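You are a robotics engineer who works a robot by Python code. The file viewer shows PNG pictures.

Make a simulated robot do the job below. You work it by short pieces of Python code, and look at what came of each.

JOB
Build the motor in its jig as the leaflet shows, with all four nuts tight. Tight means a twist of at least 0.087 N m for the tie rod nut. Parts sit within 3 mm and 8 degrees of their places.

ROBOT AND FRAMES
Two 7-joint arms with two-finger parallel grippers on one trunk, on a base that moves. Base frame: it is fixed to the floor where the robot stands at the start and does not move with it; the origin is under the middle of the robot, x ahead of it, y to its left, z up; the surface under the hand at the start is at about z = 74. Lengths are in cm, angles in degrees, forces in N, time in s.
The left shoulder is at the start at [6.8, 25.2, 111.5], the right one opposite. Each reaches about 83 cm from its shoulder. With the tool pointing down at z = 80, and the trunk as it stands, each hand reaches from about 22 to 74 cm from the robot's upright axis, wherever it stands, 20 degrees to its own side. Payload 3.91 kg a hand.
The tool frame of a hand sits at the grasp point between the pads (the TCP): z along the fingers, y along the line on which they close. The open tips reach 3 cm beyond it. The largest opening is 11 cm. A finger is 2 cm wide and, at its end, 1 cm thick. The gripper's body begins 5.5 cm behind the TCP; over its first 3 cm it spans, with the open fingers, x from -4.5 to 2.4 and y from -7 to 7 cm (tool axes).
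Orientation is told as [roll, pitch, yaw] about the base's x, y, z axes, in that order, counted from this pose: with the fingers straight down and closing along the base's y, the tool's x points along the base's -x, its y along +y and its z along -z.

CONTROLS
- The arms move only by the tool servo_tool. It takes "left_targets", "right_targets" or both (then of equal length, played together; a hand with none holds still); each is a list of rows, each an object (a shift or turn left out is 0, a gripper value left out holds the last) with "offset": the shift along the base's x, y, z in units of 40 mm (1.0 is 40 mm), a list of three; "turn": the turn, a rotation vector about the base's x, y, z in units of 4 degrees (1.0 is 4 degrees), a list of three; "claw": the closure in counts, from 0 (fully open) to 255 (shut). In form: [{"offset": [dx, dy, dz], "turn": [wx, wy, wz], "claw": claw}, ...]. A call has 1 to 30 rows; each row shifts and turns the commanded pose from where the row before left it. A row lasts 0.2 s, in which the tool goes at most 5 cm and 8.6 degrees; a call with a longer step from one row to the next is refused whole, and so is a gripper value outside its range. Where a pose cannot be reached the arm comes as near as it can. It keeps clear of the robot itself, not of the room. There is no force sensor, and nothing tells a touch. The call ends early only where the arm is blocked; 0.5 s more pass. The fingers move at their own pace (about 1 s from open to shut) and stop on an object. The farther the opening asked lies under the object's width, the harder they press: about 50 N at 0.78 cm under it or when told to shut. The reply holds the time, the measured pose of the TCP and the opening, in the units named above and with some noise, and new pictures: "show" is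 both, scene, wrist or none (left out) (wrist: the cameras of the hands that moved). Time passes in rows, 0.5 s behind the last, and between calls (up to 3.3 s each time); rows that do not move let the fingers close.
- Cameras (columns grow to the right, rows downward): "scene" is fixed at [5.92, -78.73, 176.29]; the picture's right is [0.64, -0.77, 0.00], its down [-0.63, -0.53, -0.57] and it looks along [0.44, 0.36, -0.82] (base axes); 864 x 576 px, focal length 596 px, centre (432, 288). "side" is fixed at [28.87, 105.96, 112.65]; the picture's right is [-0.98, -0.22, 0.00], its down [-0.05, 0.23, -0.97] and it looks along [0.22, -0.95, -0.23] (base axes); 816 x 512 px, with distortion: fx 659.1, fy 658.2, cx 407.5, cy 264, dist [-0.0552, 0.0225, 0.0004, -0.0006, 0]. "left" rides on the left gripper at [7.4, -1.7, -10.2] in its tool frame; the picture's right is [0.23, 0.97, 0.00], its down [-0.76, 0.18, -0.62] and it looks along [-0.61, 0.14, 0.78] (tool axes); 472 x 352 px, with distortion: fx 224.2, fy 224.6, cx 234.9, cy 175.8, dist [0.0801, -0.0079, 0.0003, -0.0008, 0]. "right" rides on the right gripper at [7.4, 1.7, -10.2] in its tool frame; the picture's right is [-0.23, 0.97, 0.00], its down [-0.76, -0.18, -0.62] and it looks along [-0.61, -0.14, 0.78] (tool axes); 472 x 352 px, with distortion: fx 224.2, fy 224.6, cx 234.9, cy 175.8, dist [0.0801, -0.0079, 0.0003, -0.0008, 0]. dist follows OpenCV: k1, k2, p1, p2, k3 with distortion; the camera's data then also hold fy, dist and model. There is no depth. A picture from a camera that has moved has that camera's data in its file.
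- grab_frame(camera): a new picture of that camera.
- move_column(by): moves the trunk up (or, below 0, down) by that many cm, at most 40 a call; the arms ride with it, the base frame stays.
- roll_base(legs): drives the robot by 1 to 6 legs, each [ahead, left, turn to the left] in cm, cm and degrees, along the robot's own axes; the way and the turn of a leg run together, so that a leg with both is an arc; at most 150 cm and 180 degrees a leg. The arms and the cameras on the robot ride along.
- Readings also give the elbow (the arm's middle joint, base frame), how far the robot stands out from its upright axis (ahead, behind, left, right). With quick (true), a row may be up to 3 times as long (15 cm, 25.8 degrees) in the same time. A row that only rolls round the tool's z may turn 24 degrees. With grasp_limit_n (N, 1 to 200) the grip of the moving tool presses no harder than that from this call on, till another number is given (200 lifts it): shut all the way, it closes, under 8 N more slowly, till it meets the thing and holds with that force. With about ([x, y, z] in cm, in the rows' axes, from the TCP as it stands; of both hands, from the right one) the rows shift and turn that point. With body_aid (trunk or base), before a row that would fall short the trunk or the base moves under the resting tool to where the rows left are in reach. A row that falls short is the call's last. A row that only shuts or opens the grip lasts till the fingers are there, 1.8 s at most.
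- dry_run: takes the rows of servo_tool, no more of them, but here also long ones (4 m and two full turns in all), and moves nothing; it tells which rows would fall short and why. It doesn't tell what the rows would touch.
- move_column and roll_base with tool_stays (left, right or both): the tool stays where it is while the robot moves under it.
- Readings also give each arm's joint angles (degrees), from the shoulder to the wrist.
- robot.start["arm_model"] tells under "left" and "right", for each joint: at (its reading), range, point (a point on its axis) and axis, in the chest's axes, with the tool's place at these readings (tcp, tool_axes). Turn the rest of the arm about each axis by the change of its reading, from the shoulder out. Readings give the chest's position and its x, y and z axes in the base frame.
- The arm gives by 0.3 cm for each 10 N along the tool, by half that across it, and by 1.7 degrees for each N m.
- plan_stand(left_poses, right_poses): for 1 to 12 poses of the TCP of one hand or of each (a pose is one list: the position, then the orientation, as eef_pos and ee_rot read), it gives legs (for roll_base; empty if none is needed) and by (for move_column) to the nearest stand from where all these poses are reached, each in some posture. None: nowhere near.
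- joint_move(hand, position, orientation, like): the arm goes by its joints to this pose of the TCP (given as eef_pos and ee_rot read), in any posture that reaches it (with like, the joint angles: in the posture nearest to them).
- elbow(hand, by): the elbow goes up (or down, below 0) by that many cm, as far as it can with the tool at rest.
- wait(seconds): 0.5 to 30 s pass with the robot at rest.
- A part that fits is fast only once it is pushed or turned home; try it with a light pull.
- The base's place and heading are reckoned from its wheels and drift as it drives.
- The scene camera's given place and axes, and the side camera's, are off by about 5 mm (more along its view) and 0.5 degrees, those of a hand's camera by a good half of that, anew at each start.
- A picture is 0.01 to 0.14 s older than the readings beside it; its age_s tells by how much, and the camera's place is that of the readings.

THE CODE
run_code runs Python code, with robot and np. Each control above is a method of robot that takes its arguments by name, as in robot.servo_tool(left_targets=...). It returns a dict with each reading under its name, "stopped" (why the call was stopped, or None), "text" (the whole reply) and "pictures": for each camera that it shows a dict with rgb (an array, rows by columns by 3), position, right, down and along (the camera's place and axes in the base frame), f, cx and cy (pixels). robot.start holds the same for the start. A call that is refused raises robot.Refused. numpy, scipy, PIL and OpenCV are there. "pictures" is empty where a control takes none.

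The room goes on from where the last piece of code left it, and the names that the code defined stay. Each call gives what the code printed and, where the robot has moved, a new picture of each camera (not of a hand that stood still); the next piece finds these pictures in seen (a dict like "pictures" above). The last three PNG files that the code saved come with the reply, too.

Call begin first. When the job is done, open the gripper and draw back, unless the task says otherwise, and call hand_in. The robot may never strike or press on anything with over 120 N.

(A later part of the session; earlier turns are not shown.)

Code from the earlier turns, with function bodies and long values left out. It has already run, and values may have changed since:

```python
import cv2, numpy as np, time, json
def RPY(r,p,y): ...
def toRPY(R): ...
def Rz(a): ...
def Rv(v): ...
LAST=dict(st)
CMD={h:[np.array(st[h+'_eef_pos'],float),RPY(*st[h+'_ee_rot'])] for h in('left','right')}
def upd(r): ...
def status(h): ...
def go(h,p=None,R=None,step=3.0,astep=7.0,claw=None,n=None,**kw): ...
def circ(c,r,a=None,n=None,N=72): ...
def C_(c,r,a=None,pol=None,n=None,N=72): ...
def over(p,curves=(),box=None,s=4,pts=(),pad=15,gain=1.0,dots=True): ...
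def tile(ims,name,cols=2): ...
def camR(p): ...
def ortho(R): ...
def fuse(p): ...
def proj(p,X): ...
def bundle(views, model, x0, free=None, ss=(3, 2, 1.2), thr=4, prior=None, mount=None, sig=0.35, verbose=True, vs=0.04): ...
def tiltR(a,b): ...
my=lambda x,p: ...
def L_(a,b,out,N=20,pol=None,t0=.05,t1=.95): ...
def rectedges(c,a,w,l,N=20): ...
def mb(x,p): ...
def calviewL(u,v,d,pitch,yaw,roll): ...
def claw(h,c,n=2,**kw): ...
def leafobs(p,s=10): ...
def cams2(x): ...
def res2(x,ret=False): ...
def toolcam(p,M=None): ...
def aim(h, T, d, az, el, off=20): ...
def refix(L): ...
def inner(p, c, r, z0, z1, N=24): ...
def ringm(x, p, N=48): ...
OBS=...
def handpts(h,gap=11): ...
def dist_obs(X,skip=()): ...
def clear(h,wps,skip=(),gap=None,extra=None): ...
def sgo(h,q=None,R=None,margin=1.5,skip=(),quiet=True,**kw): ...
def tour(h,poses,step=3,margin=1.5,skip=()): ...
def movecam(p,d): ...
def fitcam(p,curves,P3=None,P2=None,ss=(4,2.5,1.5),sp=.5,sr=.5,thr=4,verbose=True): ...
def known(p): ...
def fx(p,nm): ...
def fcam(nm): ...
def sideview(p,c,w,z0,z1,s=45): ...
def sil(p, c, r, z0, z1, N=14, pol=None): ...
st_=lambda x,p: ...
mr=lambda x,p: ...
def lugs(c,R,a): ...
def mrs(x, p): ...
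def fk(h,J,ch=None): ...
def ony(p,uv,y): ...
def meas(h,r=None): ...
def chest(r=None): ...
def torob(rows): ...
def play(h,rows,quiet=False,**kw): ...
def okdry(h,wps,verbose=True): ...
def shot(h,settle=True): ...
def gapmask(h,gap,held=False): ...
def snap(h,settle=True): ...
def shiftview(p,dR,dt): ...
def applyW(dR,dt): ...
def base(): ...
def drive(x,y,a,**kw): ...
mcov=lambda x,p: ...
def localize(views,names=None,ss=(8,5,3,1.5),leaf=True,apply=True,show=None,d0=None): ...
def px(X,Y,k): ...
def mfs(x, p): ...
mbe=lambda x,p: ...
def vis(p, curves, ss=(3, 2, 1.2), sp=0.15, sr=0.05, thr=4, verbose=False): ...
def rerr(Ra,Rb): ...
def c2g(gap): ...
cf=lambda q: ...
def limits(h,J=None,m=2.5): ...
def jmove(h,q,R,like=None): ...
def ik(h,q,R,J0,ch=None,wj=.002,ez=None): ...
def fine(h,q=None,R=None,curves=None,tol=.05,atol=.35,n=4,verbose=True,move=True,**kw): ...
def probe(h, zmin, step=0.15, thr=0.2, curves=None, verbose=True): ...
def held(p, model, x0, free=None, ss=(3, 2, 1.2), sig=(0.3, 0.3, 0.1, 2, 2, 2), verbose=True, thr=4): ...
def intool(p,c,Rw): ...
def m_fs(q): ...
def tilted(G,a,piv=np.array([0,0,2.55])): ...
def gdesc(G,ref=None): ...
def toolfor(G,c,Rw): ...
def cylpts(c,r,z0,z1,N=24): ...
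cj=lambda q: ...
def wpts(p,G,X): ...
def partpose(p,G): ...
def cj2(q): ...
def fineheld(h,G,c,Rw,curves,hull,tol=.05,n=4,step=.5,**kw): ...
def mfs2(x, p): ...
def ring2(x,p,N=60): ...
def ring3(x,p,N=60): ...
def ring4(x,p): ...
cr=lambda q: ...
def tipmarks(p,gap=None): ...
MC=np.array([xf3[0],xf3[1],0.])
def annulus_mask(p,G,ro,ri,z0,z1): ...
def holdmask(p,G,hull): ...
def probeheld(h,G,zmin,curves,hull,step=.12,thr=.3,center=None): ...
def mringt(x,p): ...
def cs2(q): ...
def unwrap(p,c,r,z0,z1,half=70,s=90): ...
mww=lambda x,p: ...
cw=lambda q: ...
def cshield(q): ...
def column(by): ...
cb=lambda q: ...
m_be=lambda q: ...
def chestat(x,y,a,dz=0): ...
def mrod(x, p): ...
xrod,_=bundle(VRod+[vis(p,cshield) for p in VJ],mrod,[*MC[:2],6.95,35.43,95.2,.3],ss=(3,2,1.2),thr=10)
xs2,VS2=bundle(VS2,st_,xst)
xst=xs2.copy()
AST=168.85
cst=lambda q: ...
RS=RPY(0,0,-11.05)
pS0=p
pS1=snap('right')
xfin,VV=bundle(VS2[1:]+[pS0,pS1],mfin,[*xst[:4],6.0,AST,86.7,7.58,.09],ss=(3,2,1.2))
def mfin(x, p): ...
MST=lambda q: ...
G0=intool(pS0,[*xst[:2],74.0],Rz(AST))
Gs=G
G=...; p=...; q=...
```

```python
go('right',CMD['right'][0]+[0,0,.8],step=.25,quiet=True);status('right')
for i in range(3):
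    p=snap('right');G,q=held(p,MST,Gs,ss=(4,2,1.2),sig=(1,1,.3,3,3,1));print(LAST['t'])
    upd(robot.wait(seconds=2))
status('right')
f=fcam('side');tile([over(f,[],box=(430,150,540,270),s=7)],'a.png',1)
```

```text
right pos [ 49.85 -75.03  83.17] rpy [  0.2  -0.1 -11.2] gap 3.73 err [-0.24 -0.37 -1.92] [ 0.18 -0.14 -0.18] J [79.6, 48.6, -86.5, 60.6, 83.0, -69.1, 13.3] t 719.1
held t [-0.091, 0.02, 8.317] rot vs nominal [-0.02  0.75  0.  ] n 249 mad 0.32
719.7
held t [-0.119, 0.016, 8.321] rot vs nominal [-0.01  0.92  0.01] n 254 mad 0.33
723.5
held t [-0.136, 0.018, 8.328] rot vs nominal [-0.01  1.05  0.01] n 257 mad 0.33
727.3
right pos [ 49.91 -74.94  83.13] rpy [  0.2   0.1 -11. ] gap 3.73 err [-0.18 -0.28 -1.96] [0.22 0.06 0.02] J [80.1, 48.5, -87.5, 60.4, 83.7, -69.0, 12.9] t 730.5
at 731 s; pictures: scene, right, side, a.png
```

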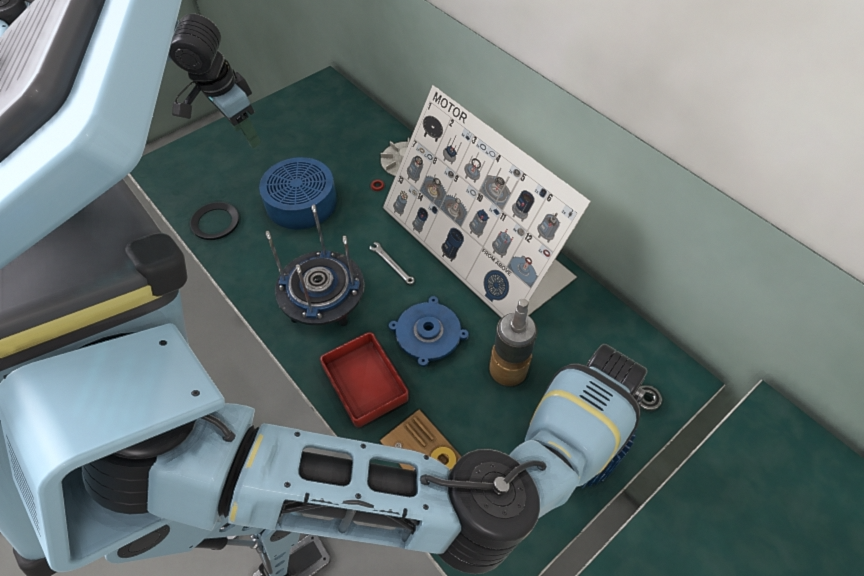

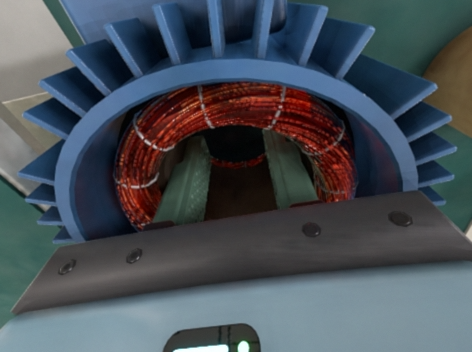

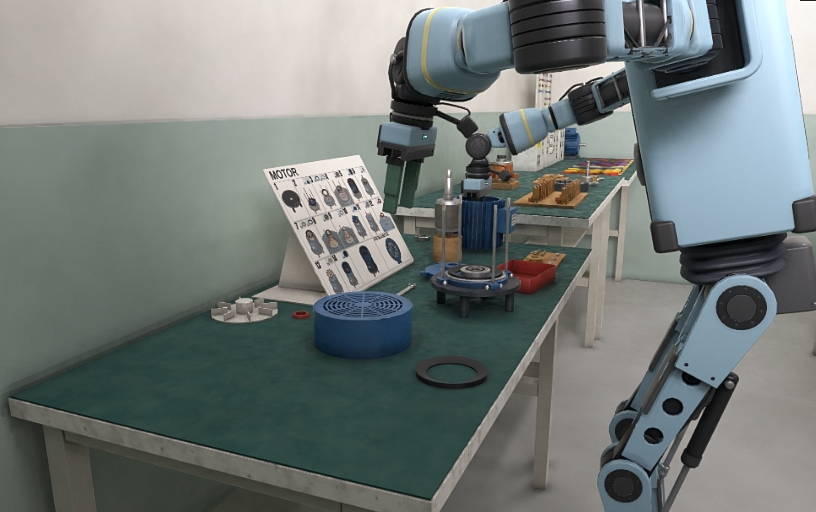

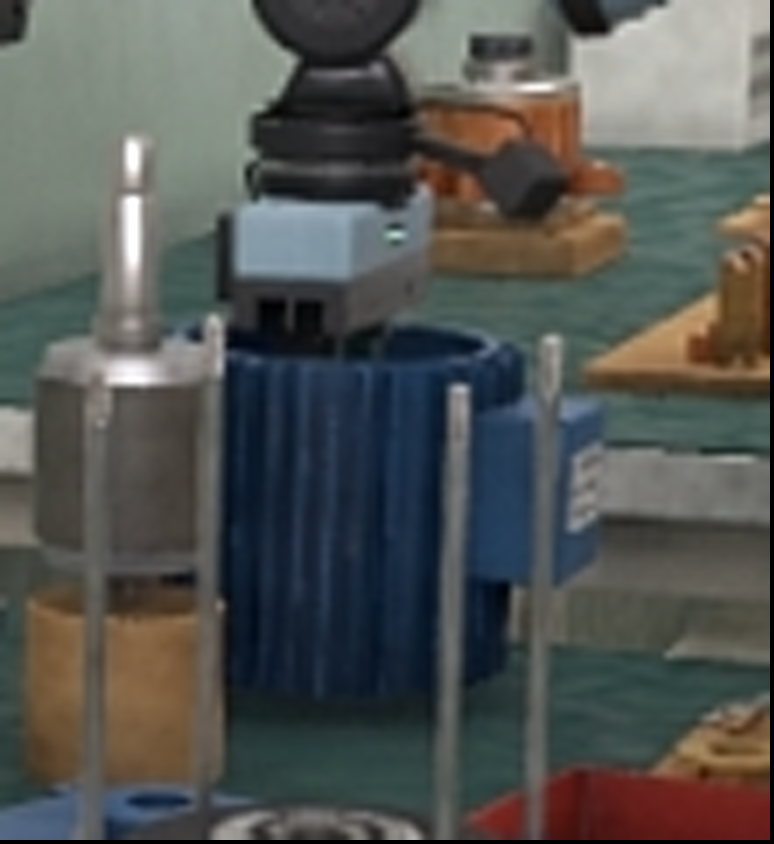

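```python
for i in range(4):
    p=snap('right',False);G,q=held(p,MST,Gs,ss=(4,2,1.2),sig=(1,1,.3,3,3,1));print(LAST['t'])
    upd(robot.wait(seconds=4))
status('right');print(fk('right',LAST['right_joint angles'])[0],chest()[0])
```

```text
held t [-0.168, 0.017, 8.333] rot vs nominal [-0.01  1.24  0.01] n 256 mad 0.31
730.5
held t [-0.197, 0.018, 8.34] rot vs nominal [-0.02  1.43  0.  ] n 252 mad 0.32
738.2
held t [0.106, 0.032, 8.415] rot vs nominal [-0.05  0.05  0.1 ] n 128 mad 0.52
744.3
held t [0.354, -0.0, 8.466] rot vs nominal [ 0.16 -1.09 -0.26] n 115 mad 0.45
750.4
right pos [ 49.88 -74.88  83.19] rpy [  0.3   0.1 -11.1] gap 3.73 err [-0.21 -0.22 -1.9 ] [ 0.31  0.04 -0.08] J [79.5, 48.4, -86.6, 60.1, 83.4, -69.2, 12.8] t 756.4
[ 49.84 -74.85  83.08] [  6.28 -21.22 123.81]
at 756 s; pictures: scene, side
```

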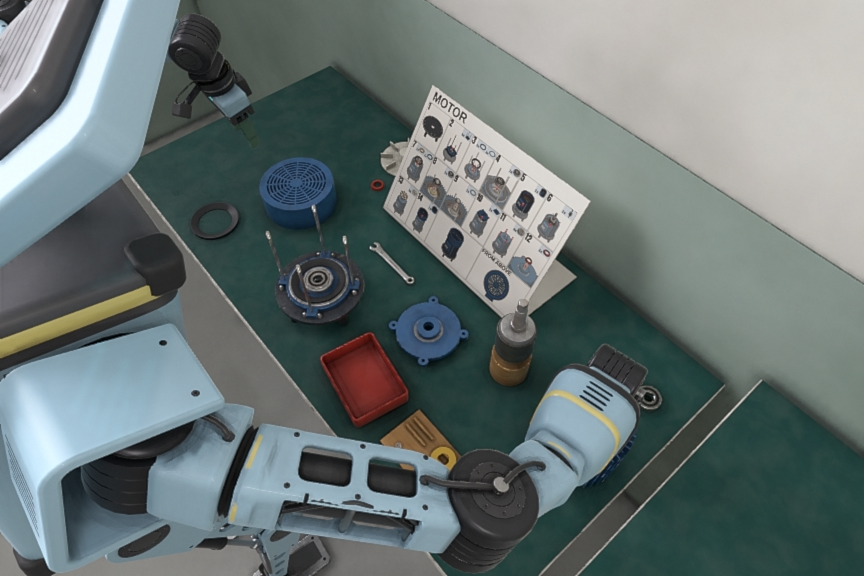

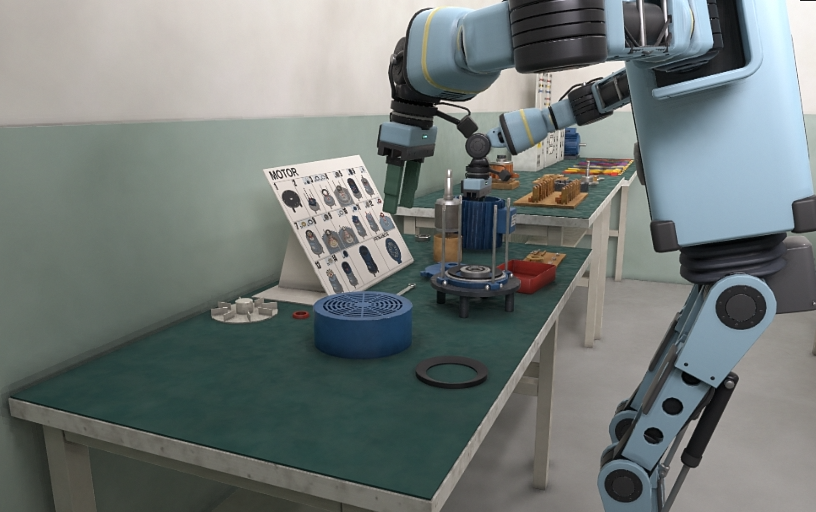

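```python
def tiltG(G,a,piv=9.0):
    R=G[1]@Rv([0,a,0]);c=G[0]+G[1]@[0,0,piv];return (c-R@[0,0,piv],R)
G,q=held(p,MST,tiltG((Gs[0]+[0,0,.05],Gs[1]),1.7,8.5),ss=(4,2,1.2),sig=(1,1,.3,3,3,1));gdesc(G)
p=snap('right',False);G,q=held(p,MST,G,ss=(4,2,1.2),sig=(1,1,.3,3,3,1));gdesc(G);print(LAST['t'])
tile([over(q,MST(q),box=(0,0,472,260),s=3,gain=1.4)],'a.png',1)
```

```text
held t [-0.253, 0.021, 8.354] rot vs nominal [-0.02  0.1   0.03] n 256 mad 0.32
  t [-0.253, 0.021, 8.354] axis in tool [1.78, 0.04] lug az -0.0
held t [-0.298, 0.021, 8.362] rot vs nominal [-0.    0.29 -0.01] n 249 mad 0.31
  t [-0.298, 0.021, 8.362] axis in tool [2.07, 0.04] lug az 0.0
756.4
at 759 s; pictures: a.png
```

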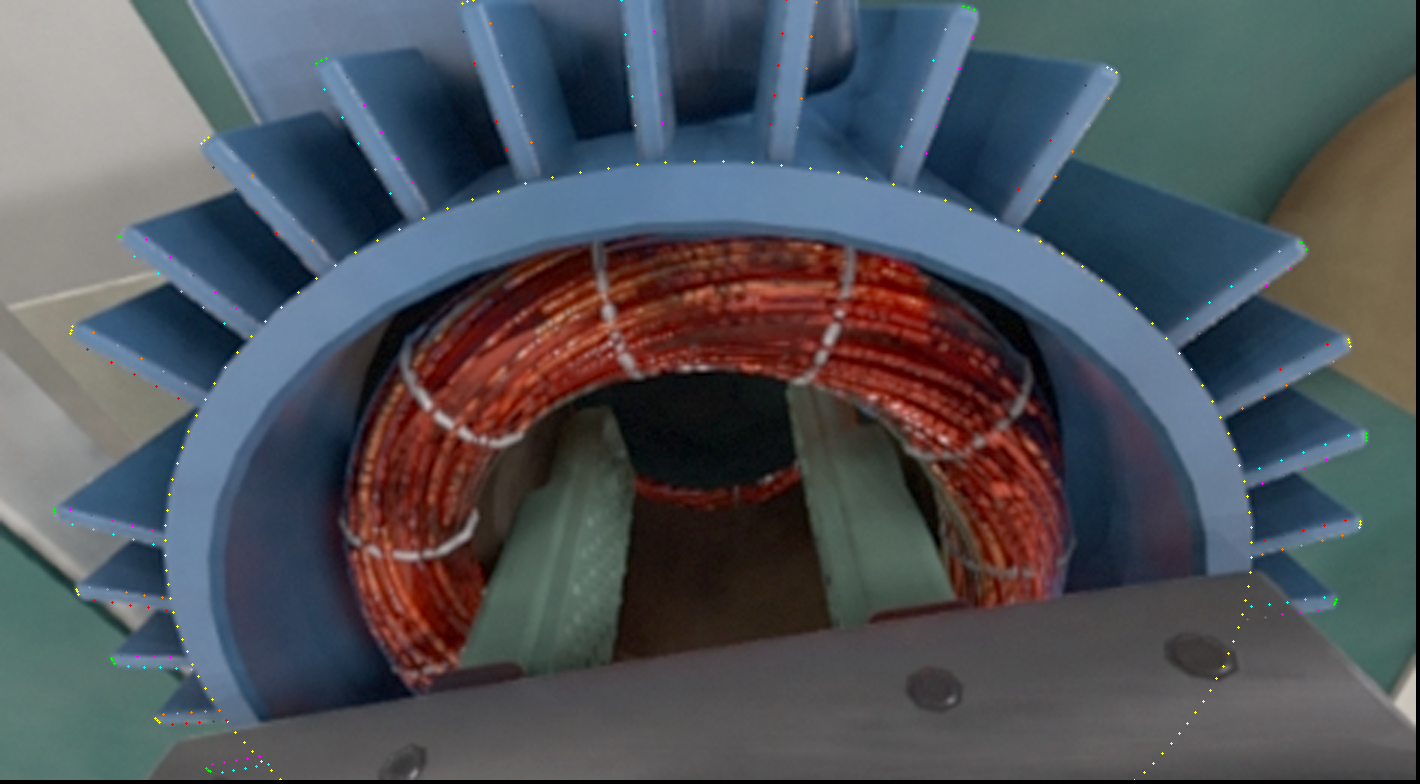

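```python
G=tiltG(G,.15)
q,R=toolfor(G,[*xst[:2],74.0],Rz(AST));print(q,toRPY(R))
m=meas('right');off=CMD['right'][0]-m[0]
go('right',[q[0]+off[0],q[1]+off[1],CMD['right'][0][2]],R,quiet=True,n=3);status('right')
go('right',[q[0]+off[0]*.8,q[1]+off[1]*.8,q[2]+off[2]-.2],R,quiet=True,step=.2);status('right')
go('right',q,R,quiet=True,step=.3);status('right')
print(claw('right',c2g(2.0)))
go('right',[*xst[:2],83.5],RS,quiet=True,step=.5)
p=snap('right');G,qq=held(p,MST,intool(p,[*xst[:2],74.0],Rz(AST)),ss=(8,6,4,2,1.2),sig=(.3,.3,.3,.3,.3,1));pc,pR=partpose(p,G);print(pc,toRPY(pR@RPY(0,0,0)))
for yaw in (79,-101):
  for q in ([50.2,-74.8,83],[50.2,-74.8,106],[43.5,-18.6,106],[43.5,-18.6,89]):
        J,e,el=ik('right',np.array(q),[0,0,yaw],LAST['right_joint angles']);print(yaw,q,np.round(J),round(e,2),np.round(el))
```

```text
[ 50.14 -74.71  82.37] [  0.04   2.22 -11.14]
right pos [ 50.01 -74.75  83.19] rpy [  0.1   2.1 -11.4] gap 3.73 err [-0.34 -0.26 -1.9 ] [ 0.04 -0.13 -0.13] J [79.6, 46.5, -86.1, 57.4, 83.6, -71.6, 12.0] t 762.3
right pos [ 50.08 -74.82  82.47] rpy [  0.1   2.6 -11.2] gap 3.73 err [-0.23 -0.29 -1.59] [0.13 0.36 0.07] J [78.9, 45.2, -85.7, 55.0, 83.7, -71.6, 10.6] t 764.6
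right pos [ 50.08 -74.82  82.47] rpy [  0.1   2.6 -11.2] gap 3.73 err [-0.06 -0.12  0.1 ] [0.13 0.36 0.07] J [80.2, 44.8, -88.2, 53.8, 85.6, -70.7, 9.9] t 766.3
1.94
held t [-0.011, 0.096, 9.548] rot vs nominal [-0.02 -0.07  0.05] n 300 mad 0.28
[ 50.08 -74.72  74.14] [ -0.02  -0.07 168.9 ]
79 [50.2, -74.8, 83] [ 81.  47. -89.  58.  85. -68. -78.] 0.0 [ 22. -72. 114.]
79 [50.2, -74.8, 106] [102.  56. -84.  73.  87. -94. -72.] 0.0 [ 19. -75. 123.]
79 [43.5, -18.6, 106] [104.  -1. -87.  92.  90. -93.   4.] 0.0 [ 37. -49. 123.]
79 [43.5, -18.6, 89] [ 88.  -2. -99.  86.  74. -81.   1.] 0.0 [ 35. -48. 114.]
-101 [50.2, -74.8, 83] [ 79.  47. -85.  58.  83. -70. 102.] 0.0 [ 22. -72. 113.]
-101 [50.2, -74.8, 106] [101.  56. -81.  73.  87. -95. 108.] 0.0 [ 19. -75. 123.]
-101 [43.5, -18.6, 106] [ 137.   -9. -120.   92.  127.  -58.  172.] 0.0 [ 32. -43. 140.]
-101 [43.5, -18.6, 89] [  66.   -3.  -74.   86.   50. -102.  170.] 0.0 [ 30. -46. 104.]
at 770 s; pictures: scene, right, side
```

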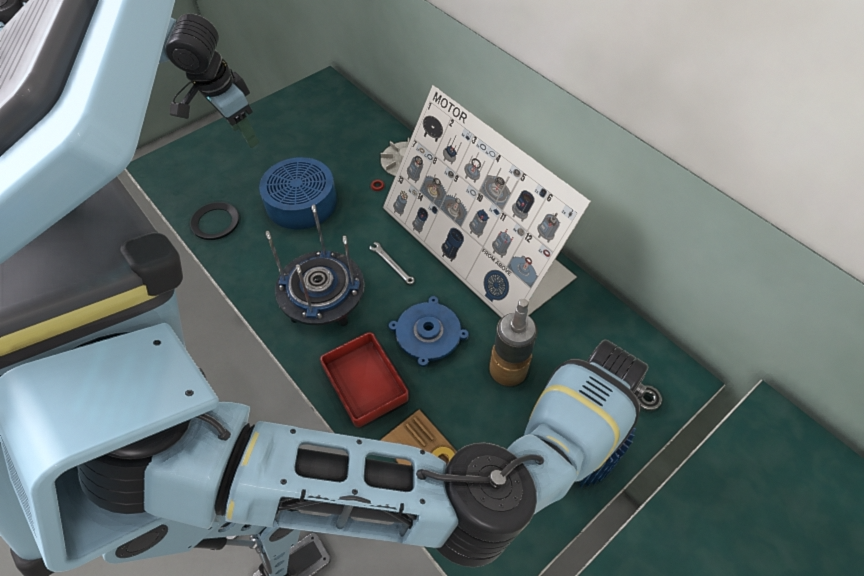

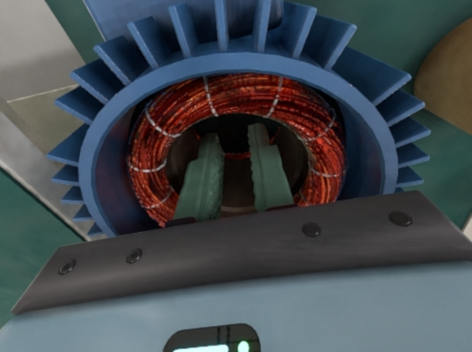

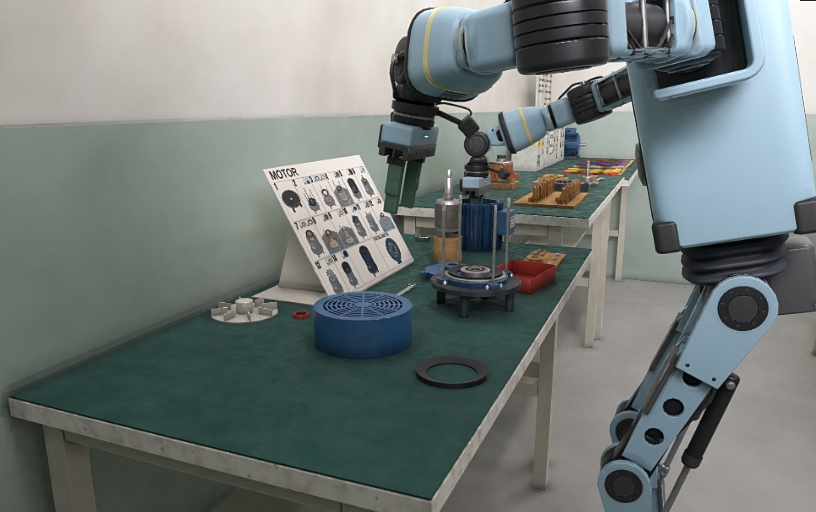

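```python
xst[:2]=pc[:2];AST=168.9
go('right',[*xst[:2],85.5],RS,quiet=True,step=1)
RS2=RPY(0,0,78.9)
print(okdry('right',[([*xst[:2],85.5],RPY(0,0,34)),([*xst[:2],85.5],RS2)]))
go('right',[*xst[:2],85.5],RS2,quiet=True,astep=6);status('right')
OBS['col']=('c',MC[0],MC[1],8,140)
for az in (-80,-95,-110,-125):
  for el in (15,25,35):
    q,R=aim('left',[*MC[:2],93],24,az,el)
    J,e,elb=ik('left',q,R,LAST['left_joint angles']);print(az,el,np.round(q,1),np.round(J),round(e,2),clear('left',[(q,R)],gap=11))
del OBS['col']
```

```text
True
right pos [ 49.92 -74.81  85.79] rpy [ 0.2  0.1 78.9] gap 1.94 err [-0.16 -0.09  0.29] [-0.06  0.22  0.13] J [83.8, 49.7, -89.8, 62.4, 85.2, -70.8, -76.1] t 774.7
-80 15 [41.6 -8.4 99.3] [ 74.  80. -88. 136.  88. -23. -26.] 0.01 (1.0, 'col')
-80 25 [ 41.9  -9.7 101. ] [ 81.  75. -85. 139.  78. -38.  -8.] 0.0 (0.2, 'col')
-80 35 [ 42.1 -11.2 102.5] [ 86.  67. -82. 138.  78. -55.   2.] 0.0 (-0.8, 'col')
-95 15 [44.3 -8.3 99.3] [ 61.  73. -67. 123. 115. -42. -58.] 0.0 (1.1, 'col')
-95 25 [ 44.2  -9.6 101. ] [ 74.  70. -74. 127. 102. -48. -39.] 0.0 (0.3, 'col')
-95 35 [ 44.1 -11.1 102.5] [ 83.  64. -76. 129.  93. -59. -24.] 0.0 (-0.8, 'col')
-110 15 [47.  -8.9 99.3] [ 58.  61. -56. 110. 119. -64. -70.] 0.0 (1.1, 'col')
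-110 25 [ 46.5 -10.1 101. ] [ 70.  61. -65. 115. 110. -64. -57.] 0.0 (0.3, 'col')
-110 35 [ 46.  -11.5 102.5] [ 80.  58. -71. 119. 102. -69. -45.] 0.0 (-0.8, 'col')
-125 15 [ 49.3 -10.1  99.3] [ 63.  50. -54.  95. 119. -83. -79.] 0.0 (1.1, 'col')
-125 25 [ 48.6 -11.1 101. ] [ 71.  51. -61. 102. 113. -80. -71.] 0.0 (0.3, 'col')
-125 35 [ 47.7 -12.4 102.5] [ 79.  50. -67. 108. 106. -80. -61.] 0.0 (-0.8, 'col')
at 775 s; pictures: scene, right, side
```

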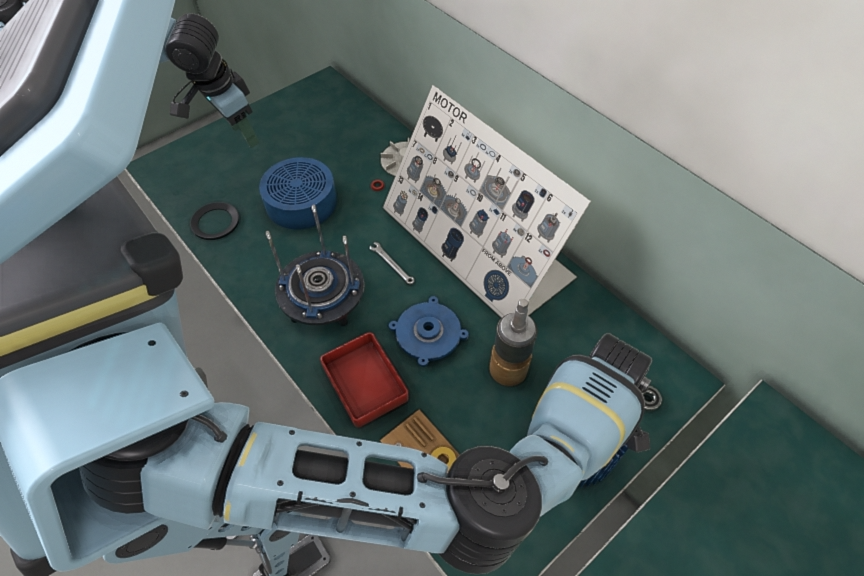

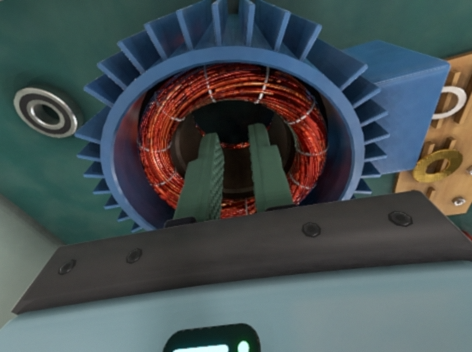

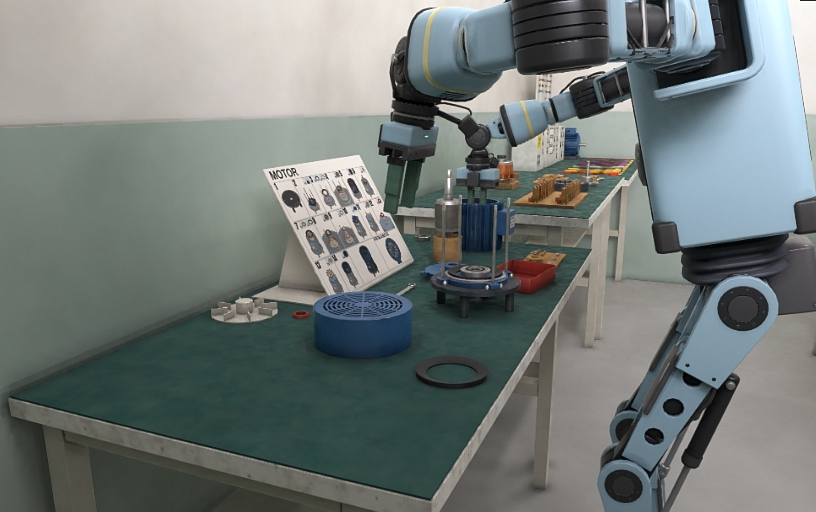

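```python
claw('left',0)
OBS['col']=('c',MC[0],MC[1],8,140)
q,R=aim('left',[*MC[:2],91],27,-105,18);print(q)
sgo('left',q,R,margin=2.5);status('left');del OBS['col']
pL=vis(snap('left'),lambda q:cshield(q)+mrod(xrod,q),verbose=True)
def mfin(x,p):
    o=[C_(x[:3],x[3],N=180,pol=[-.6,-.6,-.6])]
    d=p['position']-np.array(x[:3]);k0=int(round(((np.degrees(np.arctan2(d[1],d[0]))-x[5]))/90))*10
    for k in range(k0-10,k0+11):
        if k%10==5: continue
        a=np.radians(x[5]+9*k);u=np.array([np.cos(a),np.sin(a),0]);v=np.array([-u[1],u[0],0]);c=np.array([x[0],x[1],x[6]])
        for sg in(-1,1): o.append(L_(c+6.6*u+sg*x[8]*v,c+(x[7]-.1)*u+sg*x[8]*v,sg*v,5,pol=[-.6,-.6,-.6]))
        o.append(L_(c+x[7]*u-x[8]*v,c+x[7]*u+x[8]*v,u,3,pol=[-.6,-.6,-.6],t0=.3,t1=.7))
    return o
cst=lambda q:mfin([*xst[:2],87.05,6.41,6,AST,86.85,7.5,.105],q)
p=fine('right',[*xst[:2],84],RS2,step=1)
p=fine('right',[*xst[:2],82.35],RS2,step=.5)
G,qq=held(p,MST,intool(p,[*xst[:2],74.1],Rz(AST)),ss=(8,6,4,2,1.2),sig=(.3,.3,.3,.3,.3,1));gdesc(G);Gs=G
tile([over(qq,MST(qq),box=(0,0,472,260),s=3),over(pL,cshield(pL)+mrod(xrod,pL),box=(0,0,472,260),s=3)],'a.png',1)
```

```text
[46.52 -6.14 98.77]
left pos [46.55 -6.02 98.76] rpy [  -0.4  -51.9 -105. ] gap 11.02 err [ 0.03  0.12 -0.01] [ 0.16  0.21 -0.19] J [77.1, 70.4, -81.3, 113.3, 125.7, -52.4, -73.5] t 779.3
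vis d [-0.063, -0.133, -0.012, 0.018, -0.039, 0.012] n 159 mad 0.3
fine right [ 50.08 -74.72  84.  ] err [0.046, 0.018, 0.072] [-0.1   0.25 -0.1 ] it 1  [82.1, 48.2, -89.6, 60.1, 85.0, -69.2, -76.7] [21.47, -72.95, 114.25]
fine right [ 50.08 -74.72  82.35] err [-0.068, -0.133, 0.062] [-0.17 -0.26 -0.1 ] it 4  [80.3, 47.0, -89.2, 57.8, 84.7, -67.3, -77.7] [21.89, -72.48, 113.62]
held t [-0.052, -0.0, 8.292] rot vs nominal [-0.03  0.01  0.  ] n 253 mad 0.37
  t [-0.052, -0.0, 8.292] axis in tool [0.14, -0.29] lug az 89.9
at 788 s; pictures: scene, right, left, side, a.png
```

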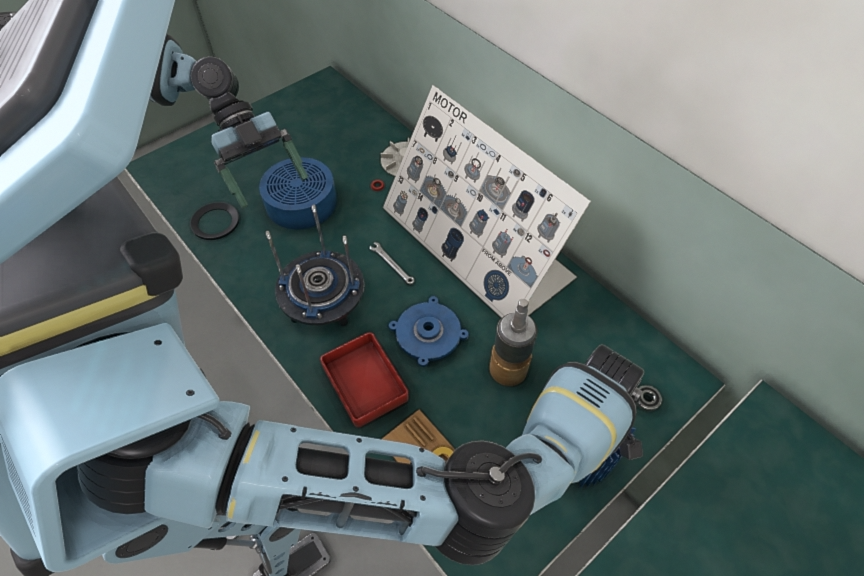

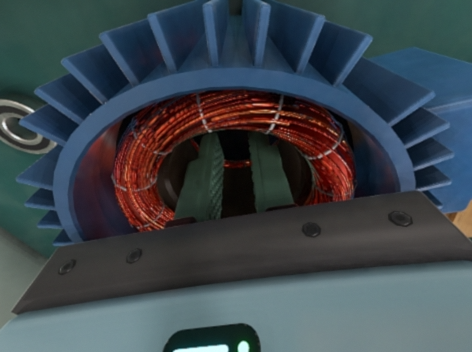

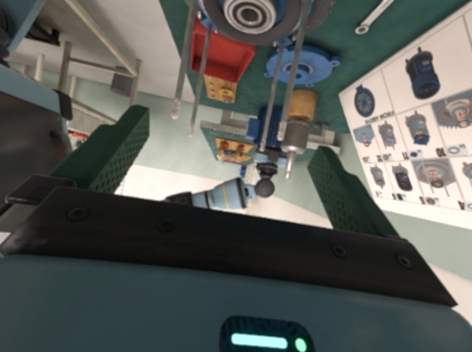

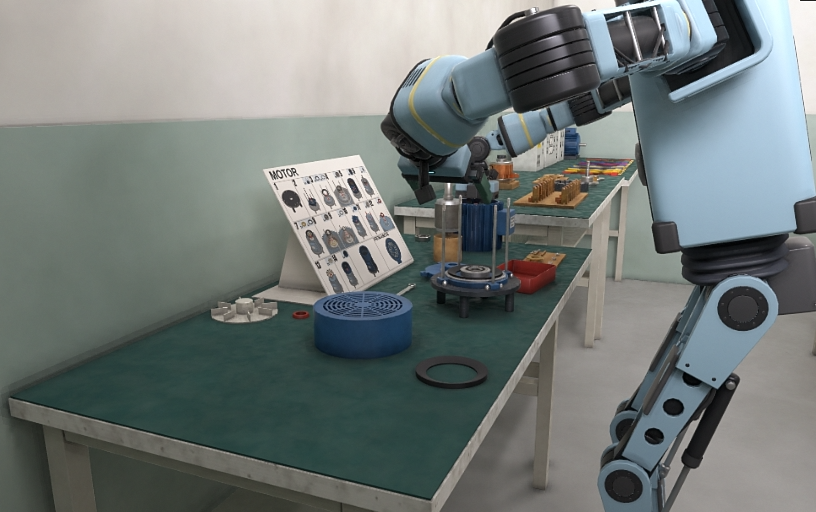

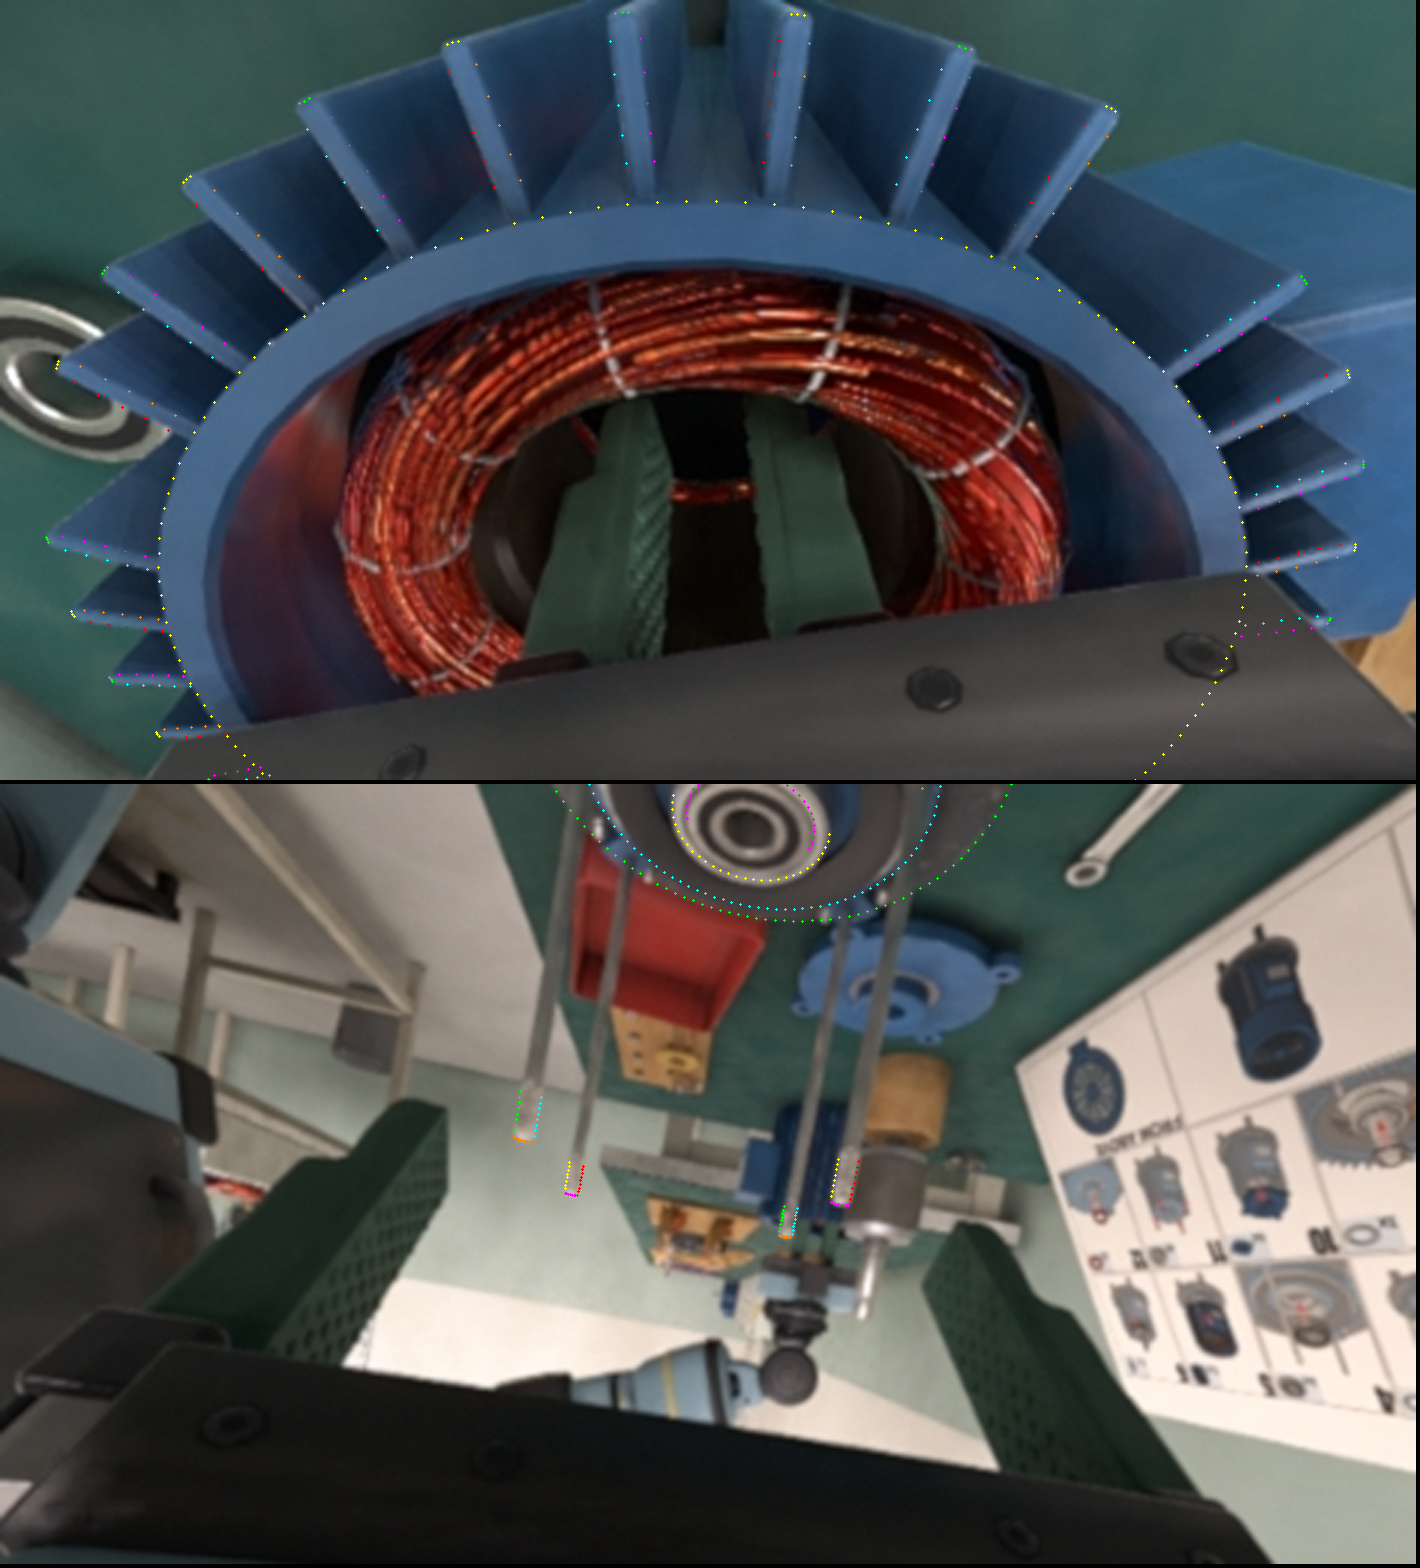

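```python
claw('right',c2g(3.2));print(claw('right',c2g(6.0),n=3,grasp_limit_n=15));print(claw('right',0,n=2,grasp_limit_n=200))
def track(h='right',settle=False,model=None):
    global Gs
    p=snap(h,settle);Gs,q=held(p,model or MST,Gs,ss=(3,1.5),sig=(1,1,.3,3,3,1),verbose=False);pc,pR=partpose(p,Gs)
    print('t',LAST['t'],'in hand',np.round(Gs[0],3).tolist(),np.round(np.degrees(Gs[1][:2,2]),2).tolist(),'world',np.round(pc,2).tolist(),'tilt',np.round(np.degrees(pR[:2,2]),2).tolist(),'az',round(float(np.degrees(np.arctan2(pR[1,0],pR[0,0]))),2),'sag',np.round(p['T']-CMD[h][0],2).tolist())
    return p
p=track()
go('right',CMD['right'][0]+[0,0,2.8],step=.35,quiet=True)
for i in range(3):
    p=track();upd(robot.wait(seconds=2))
```

```text
3.74
3.74
t 801.0 in hand [-0.022, 0.084, 8.312] [0.05, -0.4] world [50.09, -74.83, 74.06] tilt [0.02, 0.05] az 168.93 sag [0.1, 0.02, -0.04]
t 805.7 in hand [-0.016, -0.025, 8.354] [0.0, 0.31] world [50.03, -75.01, 74.94] tilt [-0.68, 0.18] az 169.03 sag [-0.06, -0.14, -1.92]
t 809.0 in hand [0.008, -0.035, 8.365] [-0.12, 0.37] world [49.95, -75.06, 74.86] tilt [-0.41, 0.3] az 168.95 sag [-0.1, -0.17, -1.99]
t 812.2 in hand [0.022, -0.044, 8.374] [-0.22, 0.43] world [50.05, -75.06, 74.85] tilt [-0.77, 0.42] az 168.92 sag [-0.06, -0.15, -1.99]
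at 815 s; pictures: scene, right, side
```

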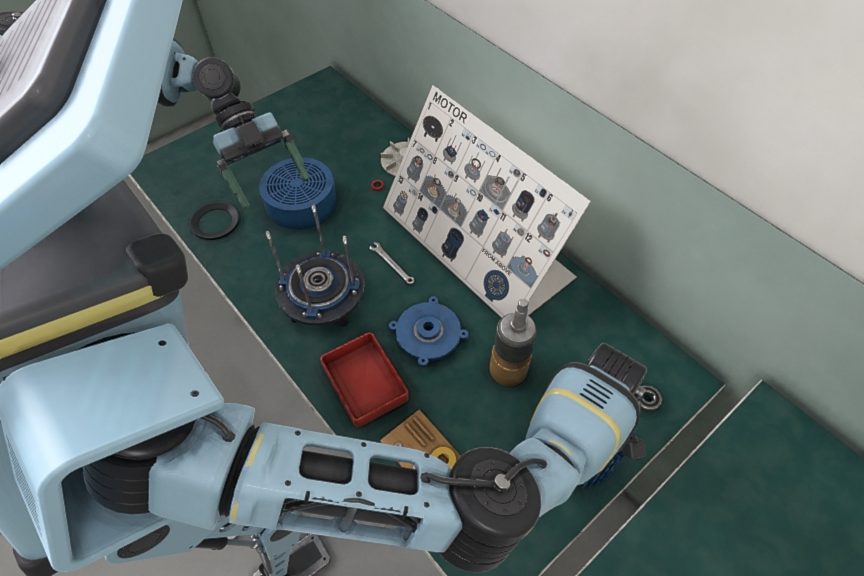

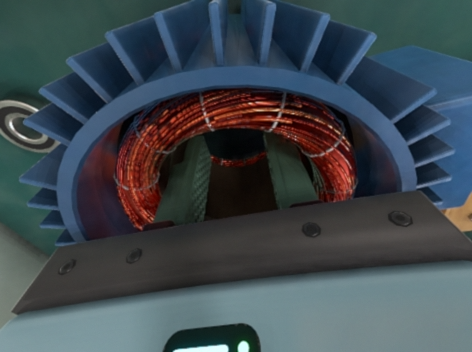

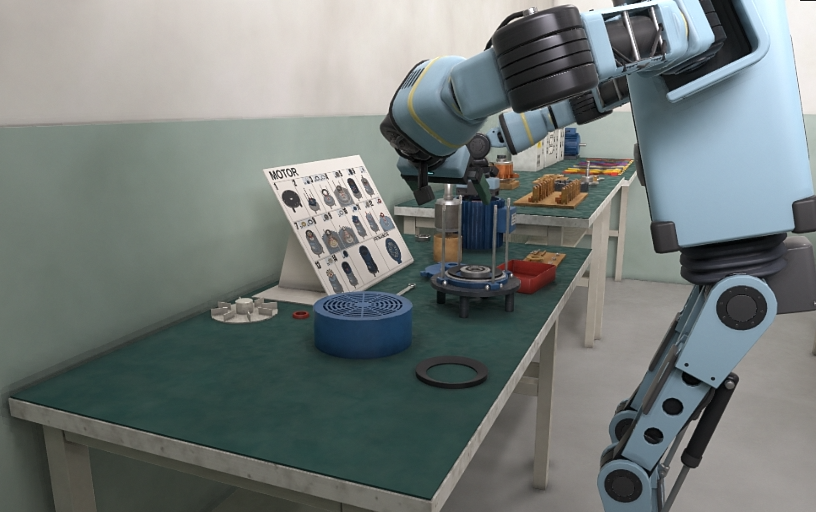

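```python
RST=Rz(170.35)
def track(h='right',settle=False,model=None,v=True):
    global Gs
    p=snap(h,settle);Gs,q=held(p,model or MST,Gs,ss=(5,3,1.5),sig=(1,1,.3,3,3,1),verbose=False);pc,pR=partpose(p,Gs);p['pc'],p['pR']=pc,pR
    if v: print('t',LAST['t'],'in hand',np.round(Gs[0],2).tolist(),np.round(np.degrees(Gs[1][:2,2]),2).tolist(),'world',np.round(pc,2).tolist(),'tilt',np.round(np.degrees(pR[:2,2]),2).tolist(),'az',round(float(np.degrees(np.arctan2(pR[1,0],pR[0,0]))),2),'sag',np.round(p['T']-CMD[h][0],2).tolist())
    return p
z=108.2
wps=[([50.1,-74.8,z],RS2),([43,-60,z],RPY(0,0,80)),([43.5,-35,z],RPY(0,0,80.3)),([43.5,-18.6,z],RPY(0,0,80.3))]
assert okdry('right',wps)
for q,R in wps:
    r=go('right',q,R,step=1.5,quiet=True)
    if r['stopped']: break
    p=track()
    if Gs[0][2]>8.75 or abs(np.degrees(Gs[1][:2,2])).max()>4: print('SLIP');break
status('right')
pl=vis(snap('left',False),lambda q:cshield(q)+mrod(xrod,q),verbose=True)
tile([over(pl,[wpts(p,Gs,circ([0,0,0],6.41))],box=(100,0,380,240),s=5)],'a.png',1)
```

```text
t 822.2 in hand [0.07, -0.07, 8.4] [-0.48, 0.64] world [50.43, -75.19, 97.67] tilt [-0.18, 0.88] az 169.03 sag [0.33, -0.26, -2.14]
t 827.2 in hand [0.04, -0.07, 8.38] [-0.41, 0.62] world [43.31, -60.24, 98.02] tilt [-0.41, 0.6] az 169.83 sag [0.27, -0.17, -1.79]
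t 832.8 in hand [0.11, -0.11, 8.41] [-0.72, 0.86] world [43.89, -35.19, 98.06] tilt [-0.86, 1.26] az 170.29 sag [0.28, -0.0, -1.73]
t 837.6 in hand [0.05, -0.09, 8.39] [-0.51, 0.76] world [43.79, -18.86, 98.09] tilt [-0.65, 1.18] az 170.58 sag [0.21, -0.11, -1.71]
right pos [ 43.67 -18.64 106.43] rpy [-0.1  0.5 80.4] gap 3.74 err [ 0.17 -0.04 -1.77] [-0.51 -0.02  0.23] J [104.7, -1.4, -87.4, 91.9, 90.9, -93.1, 2.3] t 837.6
vis d [-0.06, -0.23, 0.004, -0.018, -0.057, 0.016] n 124 mad 0.4
at 839 s; pictures: scene, right, side, a.png
```

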